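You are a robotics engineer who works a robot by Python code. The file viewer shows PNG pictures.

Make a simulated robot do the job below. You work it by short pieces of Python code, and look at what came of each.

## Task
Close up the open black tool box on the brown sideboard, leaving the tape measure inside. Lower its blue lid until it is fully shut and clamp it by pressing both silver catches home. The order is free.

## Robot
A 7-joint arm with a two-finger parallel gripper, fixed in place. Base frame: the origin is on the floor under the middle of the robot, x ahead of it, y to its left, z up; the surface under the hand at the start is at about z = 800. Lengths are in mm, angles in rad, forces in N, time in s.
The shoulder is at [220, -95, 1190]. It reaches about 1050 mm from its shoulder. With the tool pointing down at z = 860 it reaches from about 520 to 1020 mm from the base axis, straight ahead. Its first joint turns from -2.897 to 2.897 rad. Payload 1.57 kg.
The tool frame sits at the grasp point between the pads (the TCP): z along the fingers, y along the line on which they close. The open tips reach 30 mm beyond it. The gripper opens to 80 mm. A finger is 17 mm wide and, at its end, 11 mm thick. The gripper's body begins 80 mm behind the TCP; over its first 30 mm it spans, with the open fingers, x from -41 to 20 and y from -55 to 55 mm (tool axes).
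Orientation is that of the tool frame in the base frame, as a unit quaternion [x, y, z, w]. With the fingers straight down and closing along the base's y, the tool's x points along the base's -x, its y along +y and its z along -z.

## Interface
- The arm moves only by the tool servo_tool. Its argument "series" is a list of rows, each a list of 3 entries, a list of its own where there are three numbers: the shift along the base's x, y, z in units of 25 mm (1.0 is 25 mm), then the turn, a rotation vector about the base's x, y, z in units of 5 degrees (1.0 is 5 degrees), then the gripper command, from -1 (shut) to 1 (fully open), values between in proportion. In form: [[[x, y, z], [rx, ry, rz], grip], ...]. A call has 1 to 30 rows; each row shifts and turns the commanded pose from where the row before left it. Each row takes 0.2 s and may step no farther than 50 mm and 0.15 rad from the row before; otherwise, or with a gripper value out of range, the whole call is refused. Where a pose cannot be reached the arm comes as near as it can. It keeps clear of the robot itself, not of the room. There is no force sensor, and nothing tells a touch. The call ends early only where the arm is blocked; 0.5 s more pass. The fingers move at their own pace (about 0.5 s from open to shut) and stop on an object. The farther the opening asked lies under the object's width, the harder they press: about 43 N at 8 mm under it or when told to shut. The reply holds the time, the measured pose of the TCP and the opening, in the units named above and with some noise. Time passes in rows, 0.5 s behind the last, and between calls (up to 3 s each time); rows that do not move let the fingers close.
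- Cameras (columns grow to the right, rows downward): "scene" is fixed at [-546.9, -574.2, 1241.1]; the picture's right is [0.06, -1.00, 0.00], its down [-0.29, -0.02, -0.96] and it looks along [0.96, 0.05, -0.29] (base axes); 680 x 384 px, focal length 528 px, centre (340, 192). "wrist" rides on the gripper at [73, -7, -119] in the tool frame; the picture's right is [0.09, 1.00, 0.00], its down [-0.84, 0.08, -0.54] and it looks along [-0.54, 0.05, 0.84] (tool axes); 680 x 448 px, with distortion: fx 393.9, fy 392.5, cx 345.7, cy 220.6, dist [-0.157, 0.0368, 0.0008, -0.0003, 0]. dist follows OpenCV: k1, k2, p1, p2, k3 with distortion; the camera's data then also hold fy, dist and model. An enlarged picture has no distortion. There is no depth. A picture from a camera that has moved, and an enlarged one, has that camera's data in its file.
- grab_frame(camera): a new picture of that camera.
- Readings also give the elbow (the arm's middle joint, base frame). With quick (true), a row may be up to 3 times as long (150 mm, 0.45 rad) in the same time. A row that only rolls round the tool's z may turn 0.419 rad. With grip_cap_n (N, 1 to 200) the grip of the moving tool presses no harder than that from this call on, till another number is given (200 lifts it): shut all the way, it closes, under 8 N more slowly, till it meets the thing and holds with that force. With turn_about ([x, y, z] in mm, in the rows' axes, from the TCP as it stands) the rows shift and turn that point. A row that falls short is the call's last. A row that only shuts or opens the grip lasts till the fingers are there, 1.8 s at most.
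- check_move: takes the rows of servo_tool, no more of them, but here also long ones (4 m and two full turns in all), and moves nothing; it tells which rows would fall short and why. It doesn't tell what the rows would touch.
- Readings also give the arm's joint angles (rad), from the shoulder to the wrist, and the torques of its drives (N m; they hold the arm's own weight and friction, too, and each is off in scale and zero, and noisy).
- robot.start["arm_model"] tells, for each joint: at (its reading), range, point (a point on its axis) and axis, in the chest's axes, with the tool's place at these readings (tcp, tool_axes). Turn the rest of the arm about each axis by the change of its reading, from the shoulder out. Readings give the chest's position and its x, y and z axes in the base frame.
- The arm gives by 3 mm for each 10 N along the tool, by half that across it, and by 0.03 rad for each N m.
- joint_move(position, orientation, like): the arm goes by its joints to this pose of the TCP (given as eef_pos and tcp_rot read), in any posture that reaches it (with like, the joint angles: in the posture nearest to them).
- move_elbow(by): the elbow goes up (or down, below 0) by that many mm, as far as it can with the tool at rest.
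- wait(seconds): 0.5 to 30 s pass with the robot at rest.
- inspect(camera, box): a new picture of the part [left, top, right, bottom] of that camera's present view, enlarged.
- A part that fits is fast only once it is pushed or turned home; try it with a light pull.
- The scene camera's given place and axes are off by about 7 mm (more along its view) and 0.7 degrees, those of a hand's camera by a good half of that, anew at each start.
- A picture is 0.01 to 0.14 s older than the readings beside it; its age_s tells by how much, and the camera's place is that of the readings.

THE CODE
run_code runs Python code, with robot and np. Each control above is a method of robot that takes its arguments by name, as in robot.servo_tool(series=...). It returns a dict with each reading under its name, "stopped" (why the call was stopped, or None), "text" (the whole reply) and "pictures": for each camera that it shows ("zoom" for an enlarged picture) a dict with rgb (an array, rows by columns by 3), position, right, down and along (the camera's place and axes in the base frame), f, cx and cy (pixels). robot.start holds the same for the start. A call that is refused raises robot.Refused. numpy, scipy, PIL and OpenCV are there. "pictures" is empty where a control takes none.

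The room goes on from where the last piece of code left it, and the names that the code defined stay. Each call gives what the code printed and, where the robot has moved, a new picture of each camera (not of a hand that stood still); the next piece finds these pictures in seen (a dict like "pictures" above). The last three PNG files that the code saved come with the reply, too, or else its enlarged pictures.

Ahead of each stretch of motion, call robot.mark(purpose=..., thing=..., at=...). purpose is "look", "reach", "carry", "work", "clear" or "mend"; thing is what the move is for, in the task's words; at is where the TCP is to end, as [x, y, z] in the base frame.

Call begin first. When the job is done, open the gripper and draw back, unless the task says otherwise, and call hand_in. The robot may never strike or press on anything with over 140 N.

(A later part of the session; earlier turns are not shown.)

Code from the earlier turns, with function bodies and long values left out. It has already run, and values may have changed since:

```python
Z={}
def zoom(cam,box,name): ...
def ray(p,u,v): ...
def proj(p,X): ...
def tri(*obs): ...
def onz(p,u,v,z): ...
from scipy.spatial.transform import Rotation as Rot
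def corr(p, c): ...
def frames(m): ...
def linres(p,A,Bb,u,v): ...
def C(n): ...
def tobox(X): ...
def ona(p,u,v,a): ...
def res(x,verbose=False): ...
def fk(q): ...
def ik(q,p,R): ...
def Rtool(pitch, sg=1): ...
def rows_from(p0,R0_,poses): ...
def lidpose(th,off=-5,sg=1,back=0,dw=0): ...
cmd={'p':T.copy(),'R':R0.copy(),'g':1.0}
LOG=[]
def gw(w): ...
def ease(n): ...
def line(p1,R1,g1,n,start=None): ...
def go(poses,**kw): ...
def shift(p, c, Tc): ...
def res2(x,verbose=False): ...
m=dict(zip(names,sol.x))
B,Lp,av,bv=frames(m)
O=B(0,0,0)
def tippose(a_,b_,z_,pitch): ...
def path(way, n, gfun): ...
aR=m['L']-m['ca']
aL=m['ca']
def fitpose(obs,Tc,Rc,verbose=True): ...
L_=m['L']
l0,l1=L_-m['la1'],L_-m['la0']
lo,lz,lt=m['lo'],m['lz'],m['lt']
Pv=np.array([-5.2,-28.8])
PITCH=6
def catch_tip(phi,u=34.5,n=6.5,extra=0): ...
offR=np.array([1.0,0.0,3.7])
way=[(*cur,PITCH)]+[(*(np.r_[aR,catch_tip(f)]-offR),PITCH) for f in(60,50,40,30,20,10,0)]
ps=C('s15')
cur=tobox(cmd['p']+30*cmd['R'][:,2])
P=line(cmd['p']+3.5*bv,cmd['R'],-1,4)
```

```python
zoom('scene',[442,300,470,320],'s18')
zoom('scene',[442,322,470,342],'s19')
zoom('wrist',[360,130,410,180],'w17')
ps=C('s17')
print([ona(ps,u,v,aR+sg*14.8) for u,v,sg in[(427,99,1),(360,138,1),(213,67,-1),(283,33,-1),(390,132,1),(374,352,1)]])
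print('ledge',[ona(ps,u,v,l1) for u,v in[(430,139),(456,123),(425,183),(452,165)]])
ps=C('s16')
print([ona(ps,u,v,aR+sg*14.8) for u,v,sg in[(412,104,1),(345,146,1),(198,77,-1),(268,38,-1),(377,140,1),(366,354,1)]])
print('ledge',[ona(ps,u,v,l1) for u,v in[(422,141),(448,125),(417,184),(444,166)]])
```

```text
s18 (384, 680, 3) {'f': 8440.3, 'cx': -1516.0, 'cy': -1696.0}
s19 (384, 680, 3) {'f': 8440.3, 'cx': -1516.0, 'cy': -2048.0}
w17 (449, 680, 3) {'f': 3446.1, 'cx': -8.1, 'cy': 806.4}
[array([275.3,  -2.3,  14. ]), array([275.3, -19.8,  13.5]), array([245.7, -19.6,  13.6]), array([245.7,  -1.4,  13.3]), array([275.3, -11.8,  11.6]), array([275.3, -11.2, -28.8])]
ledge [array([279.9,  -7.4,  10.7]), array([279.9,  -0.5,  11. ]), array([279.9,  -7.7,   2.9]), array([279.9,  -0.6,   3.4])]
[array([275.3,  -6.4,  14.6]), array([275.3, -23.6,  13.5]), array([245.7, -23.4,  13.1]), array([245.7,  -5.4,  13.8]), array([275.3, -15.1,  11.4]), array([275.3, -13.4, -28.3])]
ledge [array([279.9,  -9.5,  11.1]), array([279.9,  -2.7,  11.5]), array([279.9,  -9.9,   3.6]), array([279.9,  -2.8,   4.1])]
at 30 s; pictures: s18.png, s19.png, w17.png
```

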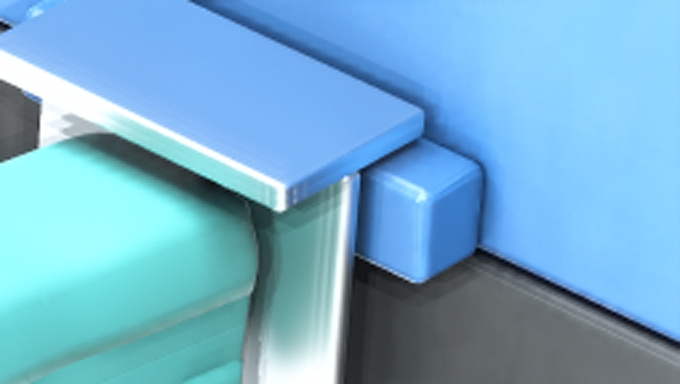

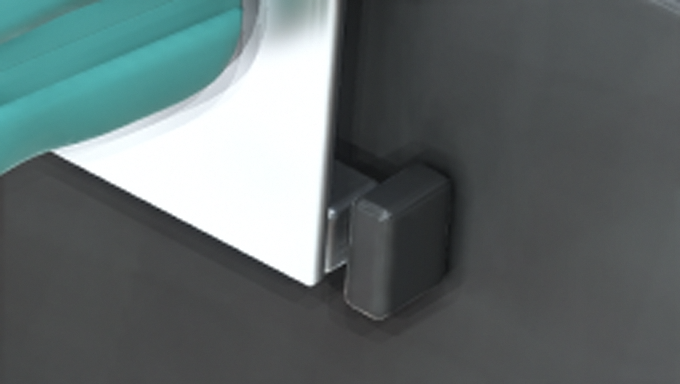

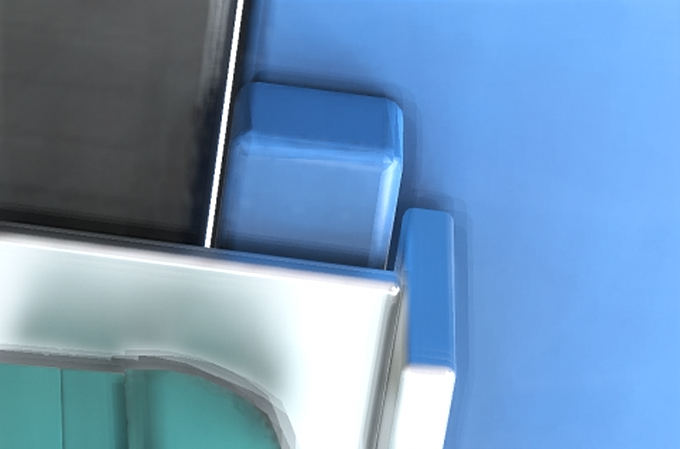

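```python
from scipy.ndimage import map_coordinates,gaussian_filter
def edgefit(p,A,Bq,half=8,sign=0,n=40):
    g=gaussian_filter(p['rgb'].astype(float).mean(2),1.0);A=np.array(A,float);Bq=np.array(Bq,float)
    d=(Bq-A)/np.linalg.norm(Bq-A);nn=np.array([d[1],-d[0]]);pts=[];ss=np.arange(-half,half+.01,.1)
    for t in np.linspace(0,1,n):
        c=A+(Bq-A)*t;xy=c[None]+ss[:,None]*nn;v=map_coordinates(g,[xy[:,1],xy[:,0]],order=3,mode='nearest');gr=np.gradient(v)
        k=np.argmax(np.abs(gr) if sign==0 else sign*gr);pts.append(xy[k])
    pts=np.array(pts)
    for it in range(3):
        c=pts.mean(0);u=np.linalg.svd(pts-c)[2][0];e=(pts-c)@np.array([u[1],-u[0]]);keep=np.abs(e)<max(.3,2*e.std());pts=pts[keep]
    if u@d<0:u=-u
    t=(pts-c)@u;return c+u*t.min(),c+u*t.max(),round(float(e.std()),2),len(pts)
def lean(p,A,Bq,a_):
    def f(u,v):
        o,d=ray(p,u,v);t=(a_-(o-O)@av)/(d@av);X=o+t*d-O;return np.array([X@bv,X[2]])
    x,y=f(*A),f(*Bq)
    if x[1]<y[1]:x,y=y,x
    return round(float(np.degrees(np.arctan2(-(x-y)[0],(x-y)[1]))),2)
for n,A,Bq in[('s16',(379,190),(371,340)),('s17',(391,180),(379,340))]:
    A2,B2,sd,k=edgefit(Z[n],A,Bq,6,-1);print(n,A2.round(1),B2.round(1),sd,k,'lean',lean(C(n),A2,B2,aR+14.8))
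pz=zoom('scene',[545,280,590,356],'s20')
print(proj(C('s20'),[B(L_,m['D']+2,-10),B(L_,m['D']+2,-80)]))
pz=zoom('scene',[310,245,335,305],'s21')
A,Bq=proj(C('s21'),[B(0,0,-30),B(0,0,-85)]);A2,B2,sd,k=edgefit(Z['s21'],A,Bq,8,-1);print('box FL edge',A2,B2,sd,k,lean(C('s21'),A2,B2,0))
```

```text
s16 [376.  189.8] [366.1 339.7] 1.51 34 lean 1.35
s17 [385.  200.2] [374.1 339.6] 0.13 34 lean 0.37
s20 (384, 680, 3) {'f': 2665.3, 'cx': -809.5, 'cy': -444.6}
[[355.8726759   81.37042768]
 [321.41045708 305.72922393]]
s21 (384, 680, 3) {'f': 3376.1, 'cx': 452.0, 'cy': -339.2}
box FL edge [336.6100022  123.24653889] [337.67626514 316.39188932] 0.11 40 0.19
at 30 s; pictures: s20.png, s21.png
```

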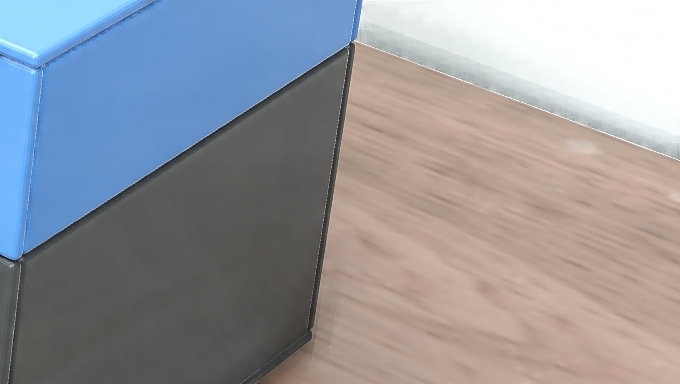

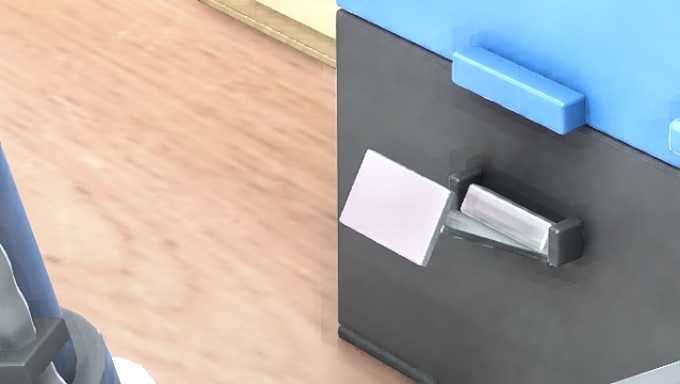

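```python
cur=tobox(cmd['p']+30*cmd['R'][:,2])
way=[(*cur,PITCH),(258,-30,-10,PITCH),(215,-44,-25,PITCH),(120,-45,-44,PITCH),(aL-1,-41,-45,PITCH)]
P=path(way,20,lambda d:-1)
print(robot.check_move(series=rows_from(cmd['p'],cmd['R'],P+[(*tippose(aL-1,*(catch_tip(f)-[0,3.7]),PITCH),-1) for f in(60,40,20,0,-8)]))['text'])
robot.mark(purpose='reach',thing='left silver catch',at=P[-1][0].round().tolist())
r=go(P)
zoom('scene',[425,292,475,342],'s22')
zoom('scene',[300,240,380,310],'s23')
zoom('wrist',[250,80,480,260],'w18')
```

```text
every row is in reach
stopped None t 34.5 grip 0.0
 tip(box) meas [ 72.7 -39.9 -46.4] cmd [ 72.5 -41.  -45. ] rot err deg [ 0.32  0.21 -0.07]
 q [2.583, 1.349, 0.227, 2.162, 1.117, 1.422, -2.323] tau [0.69, -22.3, 4.17, 2.37, 0.07, 0.71, -0.03]
s22 (384, 680, 3) {'f': 4051.3, 'cx': -504.8, 'cy': -768.0}
s23 (384, 680, 3) {'f': 2893.8, 'cx': 340.0, 'cy': -263.3}
w18 (449, 680, 3) {'f': 944.1, 'cx': 290.5, 'cy': 352.4}
at 35 s; pictures: scene, wrist, s22.png, s23.png, w18.png
```

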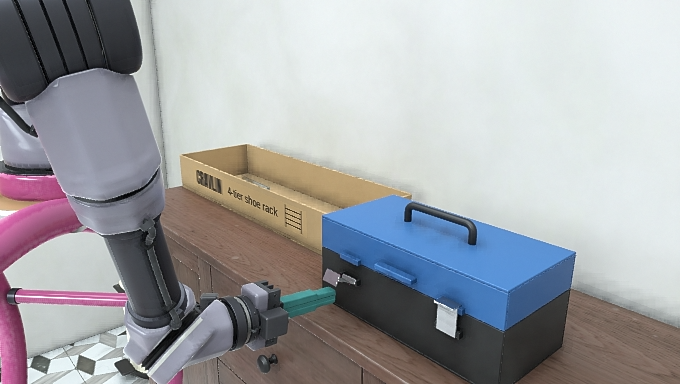

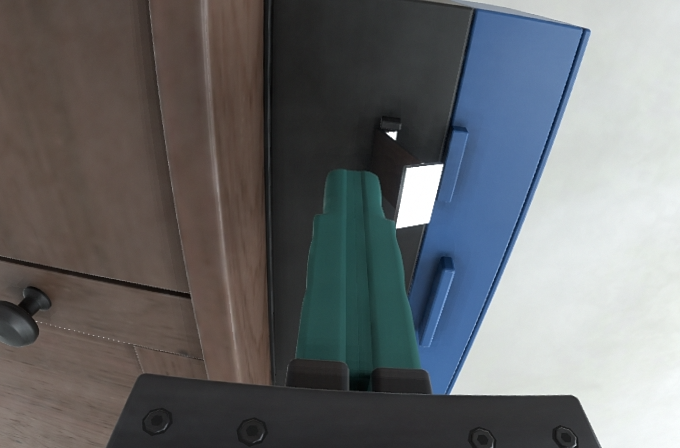

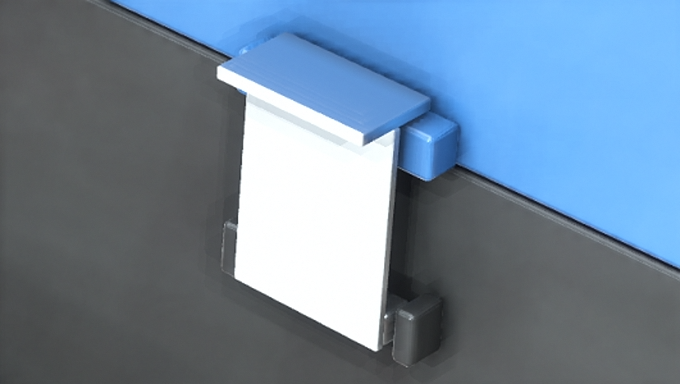

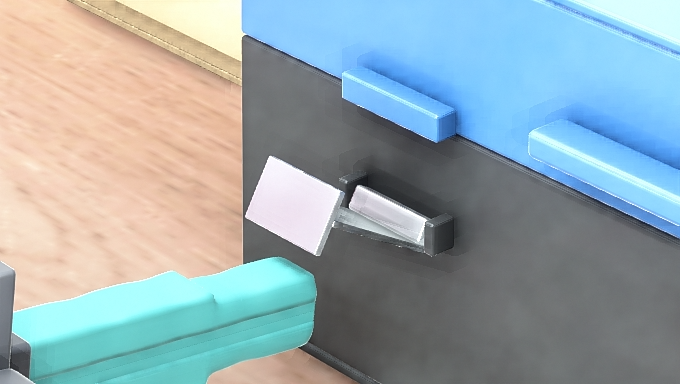

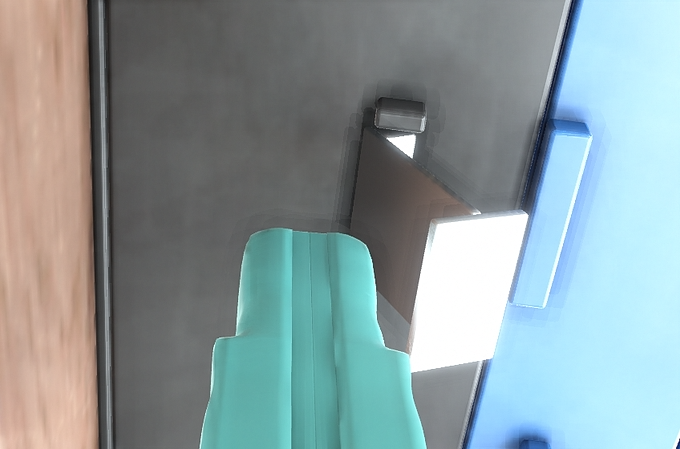

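```python
Z['wE']=seen['wrist']
r3=LOG[-1];T3=np.array(r3['eef_pos']);R3m=Rot.from_quat(r3['tcp_rot']).as_matrix()
k0,k1=m['la0'],m['la1']
obs=[('w18',B(k0,-lo,lz+lt),593,135),('w18',B(k0,-lo,lz),554,132),('w18',B(k1,-lo,lz+lt),544,309),('w18',B(k1,-lo,lz),510,305),('w18',B(k0,0,lz+lt),586,122),
('w18',B(aL-14.8,-39.2,-5.4),529,212),('w18',B(aL-14.8,-47.7,-21.5),436,223),('w18',B(aL+14.8,-39.2,-5.4),493,358),('w18',B(aL+14.8,-47.7,-21.5),411,371),
('wE',B(0,0,m['LH']),590,29),('wE',B(0,0,.4),474,10),
('wE',B(L_/2+m['tw']/2,-m['to'],m['tz']+m['tt']),430,347),('wE',B(L_/2-m['tw']/2,-m['to'],m['tz']+m['tt']),455,270)]
e3,tip3=fitpose(obs,T3,R3m)
# same points at the right catch, for a like-for-like comparison
for nm,pr,pl in[('hook top near',(504,216),(529,212)),('lip near',(409,227),(436,223)),('ledge top near',(570,139),(593,135))]:print(nm,np.subtract(pl,pr))
ps=C('s23');print([ona(ps,u,v,aL+sg*14.8) for u,v,sg in[(270,155,-1),(342,191,1),(317,255,1),(245,218,-1)]])
A2,B2,sd,k=edgefit(Z['s22'],(394,180),(382,340),6,-1);print(A2,B2,sd,'right lean',lean(C('s22'),A2,B2,aR+14.8))
```

```text
w18 593 135 [-0.4 -0.1]
w18 554 132 [-0.6 -0.5]
w18 544 309 [-0.1 -0.1]
w18 510 305 [-0.5 -0.3]
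w18 586 122 [-0.1 -0.1]
w18 529 212 [0.4 0.3]
w18 436 223 [ 0.2 -0.2]
w18 493 358 [0.4 0.1]
w18 411 371 [-0.4  0.1]
wE 590 29 [-0.   0.7]
wE 474 10 [ 0.4 -0.4]
wE 430 347 [ 0.3 -0.1]
wE 455 270 [0.5 0.4]
shift(box axes) [ 2.1 -1.8  7. ] rot [-0.27 -0.05 -0.  ]
true tip [ 74.8 -41.7 -39.6] reading [ 72.7 -39.9 -46.4] cmd [ 72.5 -41.  -45. ]
hook top near [25 -4]
lip near [27 -4]
ledge top near [23 -4]
[array([ 58.7, -36.3,  -4.6]), array([ 88.3, -36.2,  -4.3]), array([ 88.3, -44.9, -20.3]), array([ 58.7, -45.2, -20.7])]
[390.52609274 179.73953741] [377.740609   339.68068675] 0.08 right lean 0.25
at 35 s; pictures: none, as the robot has not moved
```

```python
offL=np.array([1.8,-1.2,5.3])
cur=tobox(cmd['p']+30*cmd['R'][:,2])
way=[(*cur,PITCH)]+[(*(np.r_[aL,catch_tip(f)]-offL),PITCH) for f in(60,50,40,30,20,10,0)]
way.append((way[-1][0],-9.0,way[-1][2],PITCH))
print(np.round(way,1))
P=path(way,20,lambda d:-1)
robot.mark(purpose='work',thing='left silver catch',at=P[-1][0].round().tolist())
r=go(P)
zoom('scene',[325,245,375,295],'s24')
zoom('wrist',[280,120,410,205],'w19')
zoom('scene',[425,292,475,342],'s25')
```

```text
[[ 72.5 -41.  -45.    6. ]
 [ 71.7 -38.3 -33.4   6. ]
 [ 71.7 -35.8 -27.8   6. ]
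 [ 71.7 -32.3 -22.8   6. ]
 [ 71.7 -28.  -18.4   6. ]
 [ 71.7 -23.1 -14.8   6. ]
 [ 71.7 -17.5 -12.2   6. ]
 [ 71.7 -11.6 -10.5   6. ]
 [ 71.7  -9.  -10.5   6. ]]
stopped None t 38.7 grip 0.0
 tip(box) meas [ 73.1 -10.1 -11.2] cmd [ 71.7  -9.  -10.5] rot err deg [ 0.24  0.17 -0.1 ]
 q [2.529, 1.272, 0.269, 2.224, 1.206, 1.417, -2.32] tau [-0.7, -20.71, 5.04, 1.81, 0.19, -0.05, -0.05]
s24 (384, 680, 3) {'f': 4051.3, 'cx': 263.2, 'cy': -407.0}
w19 (449, 680, 3) {'f': 2029.8, 'cx': 343.4, 'cy': 528.9}
s25 (384, 680, 3) {'f': 4051.3, 'cx': -504.8, 'cy': -768.0}
at 39 s; pictures: scene, wrist, s24.png, w19.png, s25.png
```

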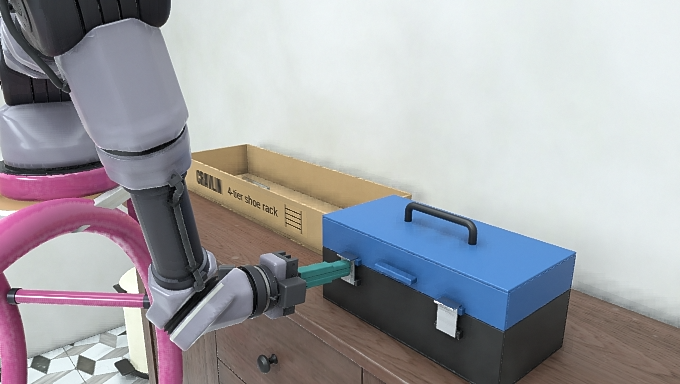

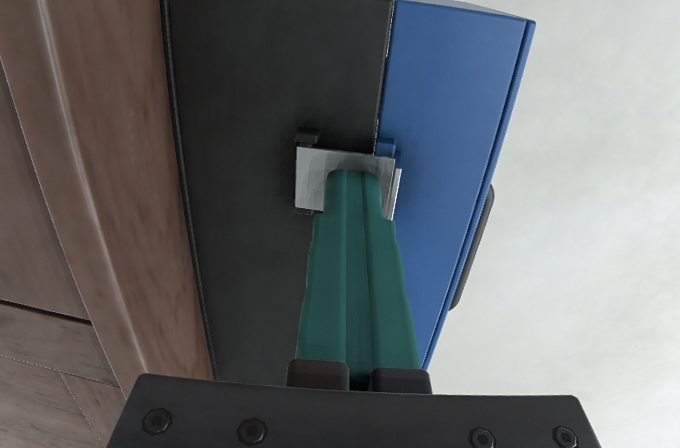

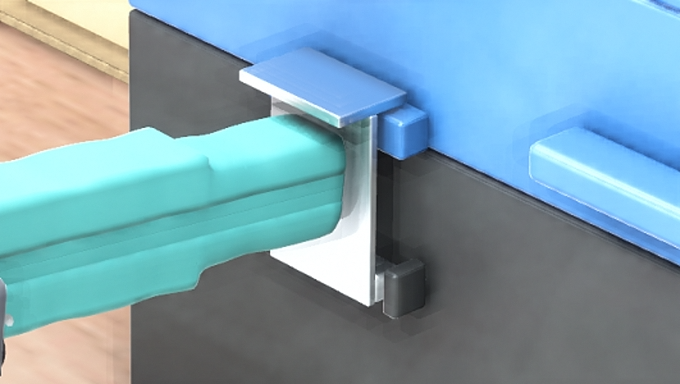

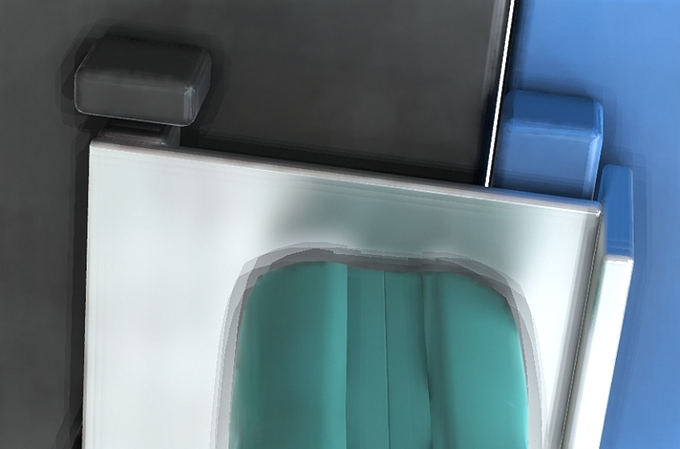

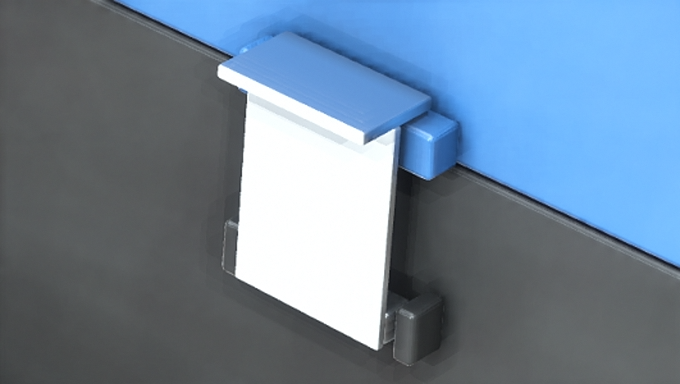

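```python
A2,B2,sd,k=edgefit(Z['s24'],(376,165),(375,255),6,-1);print(A2,B2,sd,k,'left lean',lean(C('s24'),A2,B2,aL+14.8))
A2,B2,sd,k=edgefit(Z['s25'],(394,180),(382,340),6,-1);print(A2,B2,sd,'right lean',lean(C('s25'),A2,B2,aR+14.8))
A2,B2,sd,k=edgefit(Z['s24'],(129,20),(131,120),6,-1);print(A2,B2,sd,k,'box edge',lean(C('s24'),A2,B2,0))
for n,A,Bq in[('w15',(200,160),(460,198)),('w16',(200,166),(460,199)),('w19',(210,153),(470,187))]:
    A2,B2,sd,k=edgefit(Z[n],A,Bq,9,1);d=B2-A2;A3,B3,sd3,k3=edgefit(Z[n],A,Bq,9,-1);d3=B3-A3
    print(n,np.degrees(np.arctan2(d[1],d[0])).round(2),sd,np.degrees(np.arctan2(d3[1],d3[0])).round(2),sd3)
print('box shift',ona(C('s24'),130,11,0))
zoom('wrist',[364,128,414,178],'w20')
```

```text
[377.42632204 165.12548881] [368.41051099 254.82040704] 1.22 38 left lean -6.14
[391.05475734 179.77884484] [378.27405313 339.71988624] 0.08 right lean 0.26
[128.4238737   20.01178268] [129.32885264 120.03373522] 0.07 38 box edge 0.45
w15 8.34 0.12 8.3 0.1
w16 7.35 0.13 7.28 0.12
w19 7.51 0.12 7.49 0.1
box shift [-0.   3.3  0.6]
w20 (449, 680, 3) {'f': 3439.6, 'cx': -42.7, 'cy': 823.4}
at 39 s; pictures: w20.png
```

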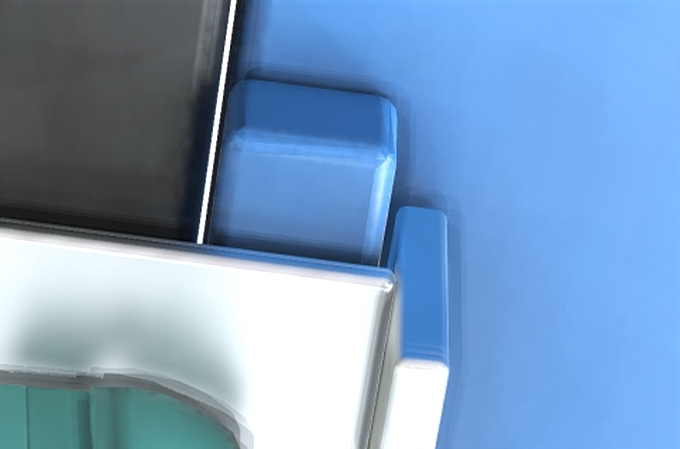

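```python
for A,Bq in[((372,170),(371,295)),((377,165),(376,250))]:
    A2,B2,sd,k=edgefit(Z['s24'],A,Bq,3,-1);print(A2.round(1),B2.round(1),sd,k,'left lean',lean(C('s24'),A2,B2,aL+14.8))
g=Z['s24']['rgb'].mean(2)
for v in(170,210,250,290):print(v,g[v,362:384].round().astype(int))
```

```text
[370.6 176.4] [369.3 295. ] 0.09 37 left lean 0.39
[376.2 165. ] [375. 250.] 0.09 40 left lean 0.17
170 [144 149 154 159 163 158 163 186 189 155 120 114 117 113  75  35  23  26
  28  28  28  30]
210 [224 224 225 226 233 237 243 247 198 146 125 130 134 124  67  24  39  39
  39  39  42  42]
250 [254 254 255 255 255 254 254 242 174 141 142 147 142  78  36  32  35  35
  36  35  34  35]
290 [254 255 255 255 255 254 253 217 143 116 119 116 126 204 217 179 163 159
 156 159 164 158]
at 39 s; pictures: none, as the robot has not moved
```

```python
cur=tobox(cmd['p']+30*cmd['R'][:,2])
way=[(*cur,PITCH),(72,-35,-10.5,PITCH),(85,-70,10,10),(105,-100,50,15)]
P=path(way,14,lambda d:float(np.clip(-1+2*(d-35)/60,-1,1)))
print(robot.check_move(series=rows_from(cmd['p'],cmd['R'],P))['text'])
robot.mark(purpose='clear',thing='tool box',at=P[-1][0].round().tolist())
r=go(P)
zoom('scene',[325,245,375,295],'s26')
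zoom('scene',[425,292,475,342],'s27')
zoom('scene',[300,185,600,384],'s28')
A2,B2,sd,k=edgefit(Z['s26'],(377,165),(376,250),3,-1);print(sd,'left lean',lean(C('s26'),A2,B2,aL+14.8))
A2,B2,sd,k=edgefit(Z['s27'],(394,180),(382,340),6,-1);print(sd,'right lean',lean(C('s27'),A2,B2,aR+14.8))
```

```text
every row is in reach
stopped None t 41.9 grip 80.2
 tip(box) meas [105.5 -99.4  48.7] cmd [ 105. -100.   50.] rot err deg [ 0.5  -0.07 -0.14]
 q [2.574, 0.972, 0.115, 2.29, 1.056, 1.417, -2.079] tau [1.16, -21.6, 1.86, -0.3, 0.35, 0.8, 0.02]
s26 (384, 680, 3) {'f': 4051.3, 'cx': 263.2, 'cy': -407.0}
s27 (384, 680, 3) {'f': 4051.3, 'cx': -504.8, 'cy': -768.0}
s28 (384, 680, 3) {'f': 1017.9, 'cx': 127.7, 'cy': 13.5}
0.1 left lean 0.25
0.07 right lean 0.24
at 42 s; pictures: scene, wrist, s26.png, s27.png, s28.png
```

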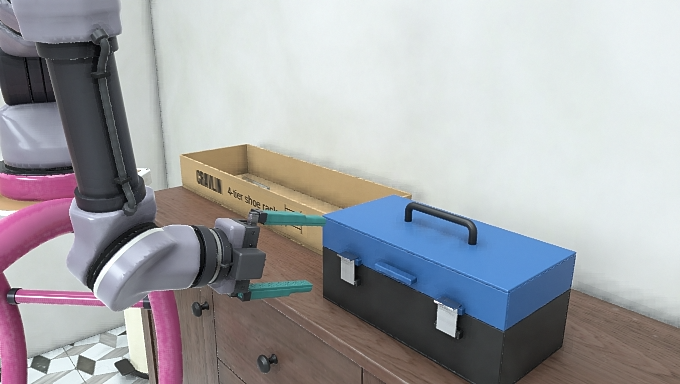

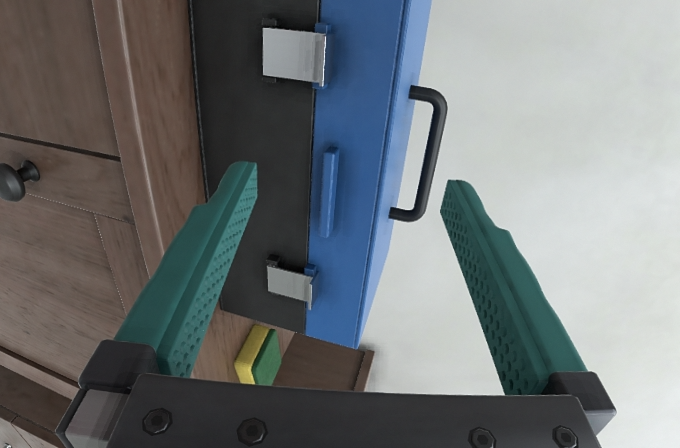

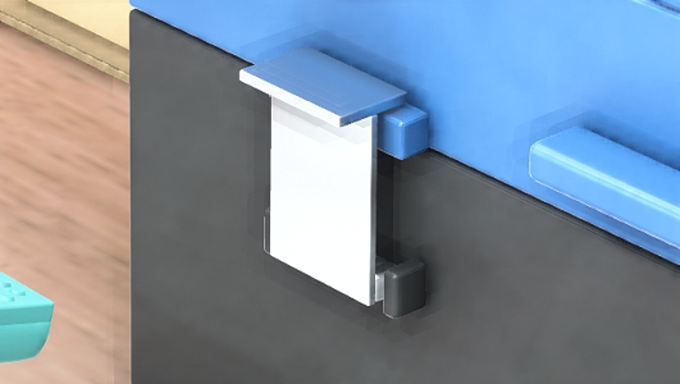

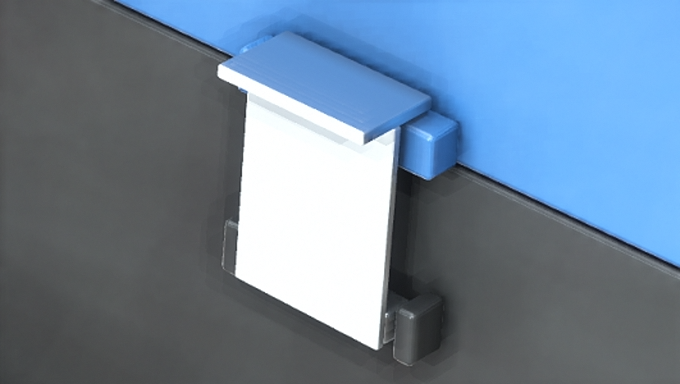

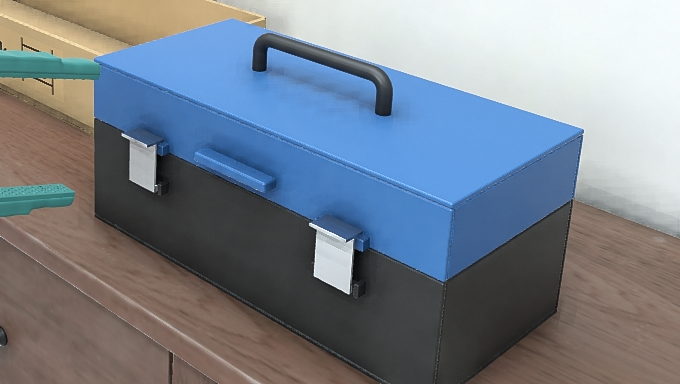

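Request:
hand_in()

```text
Handed in.
```

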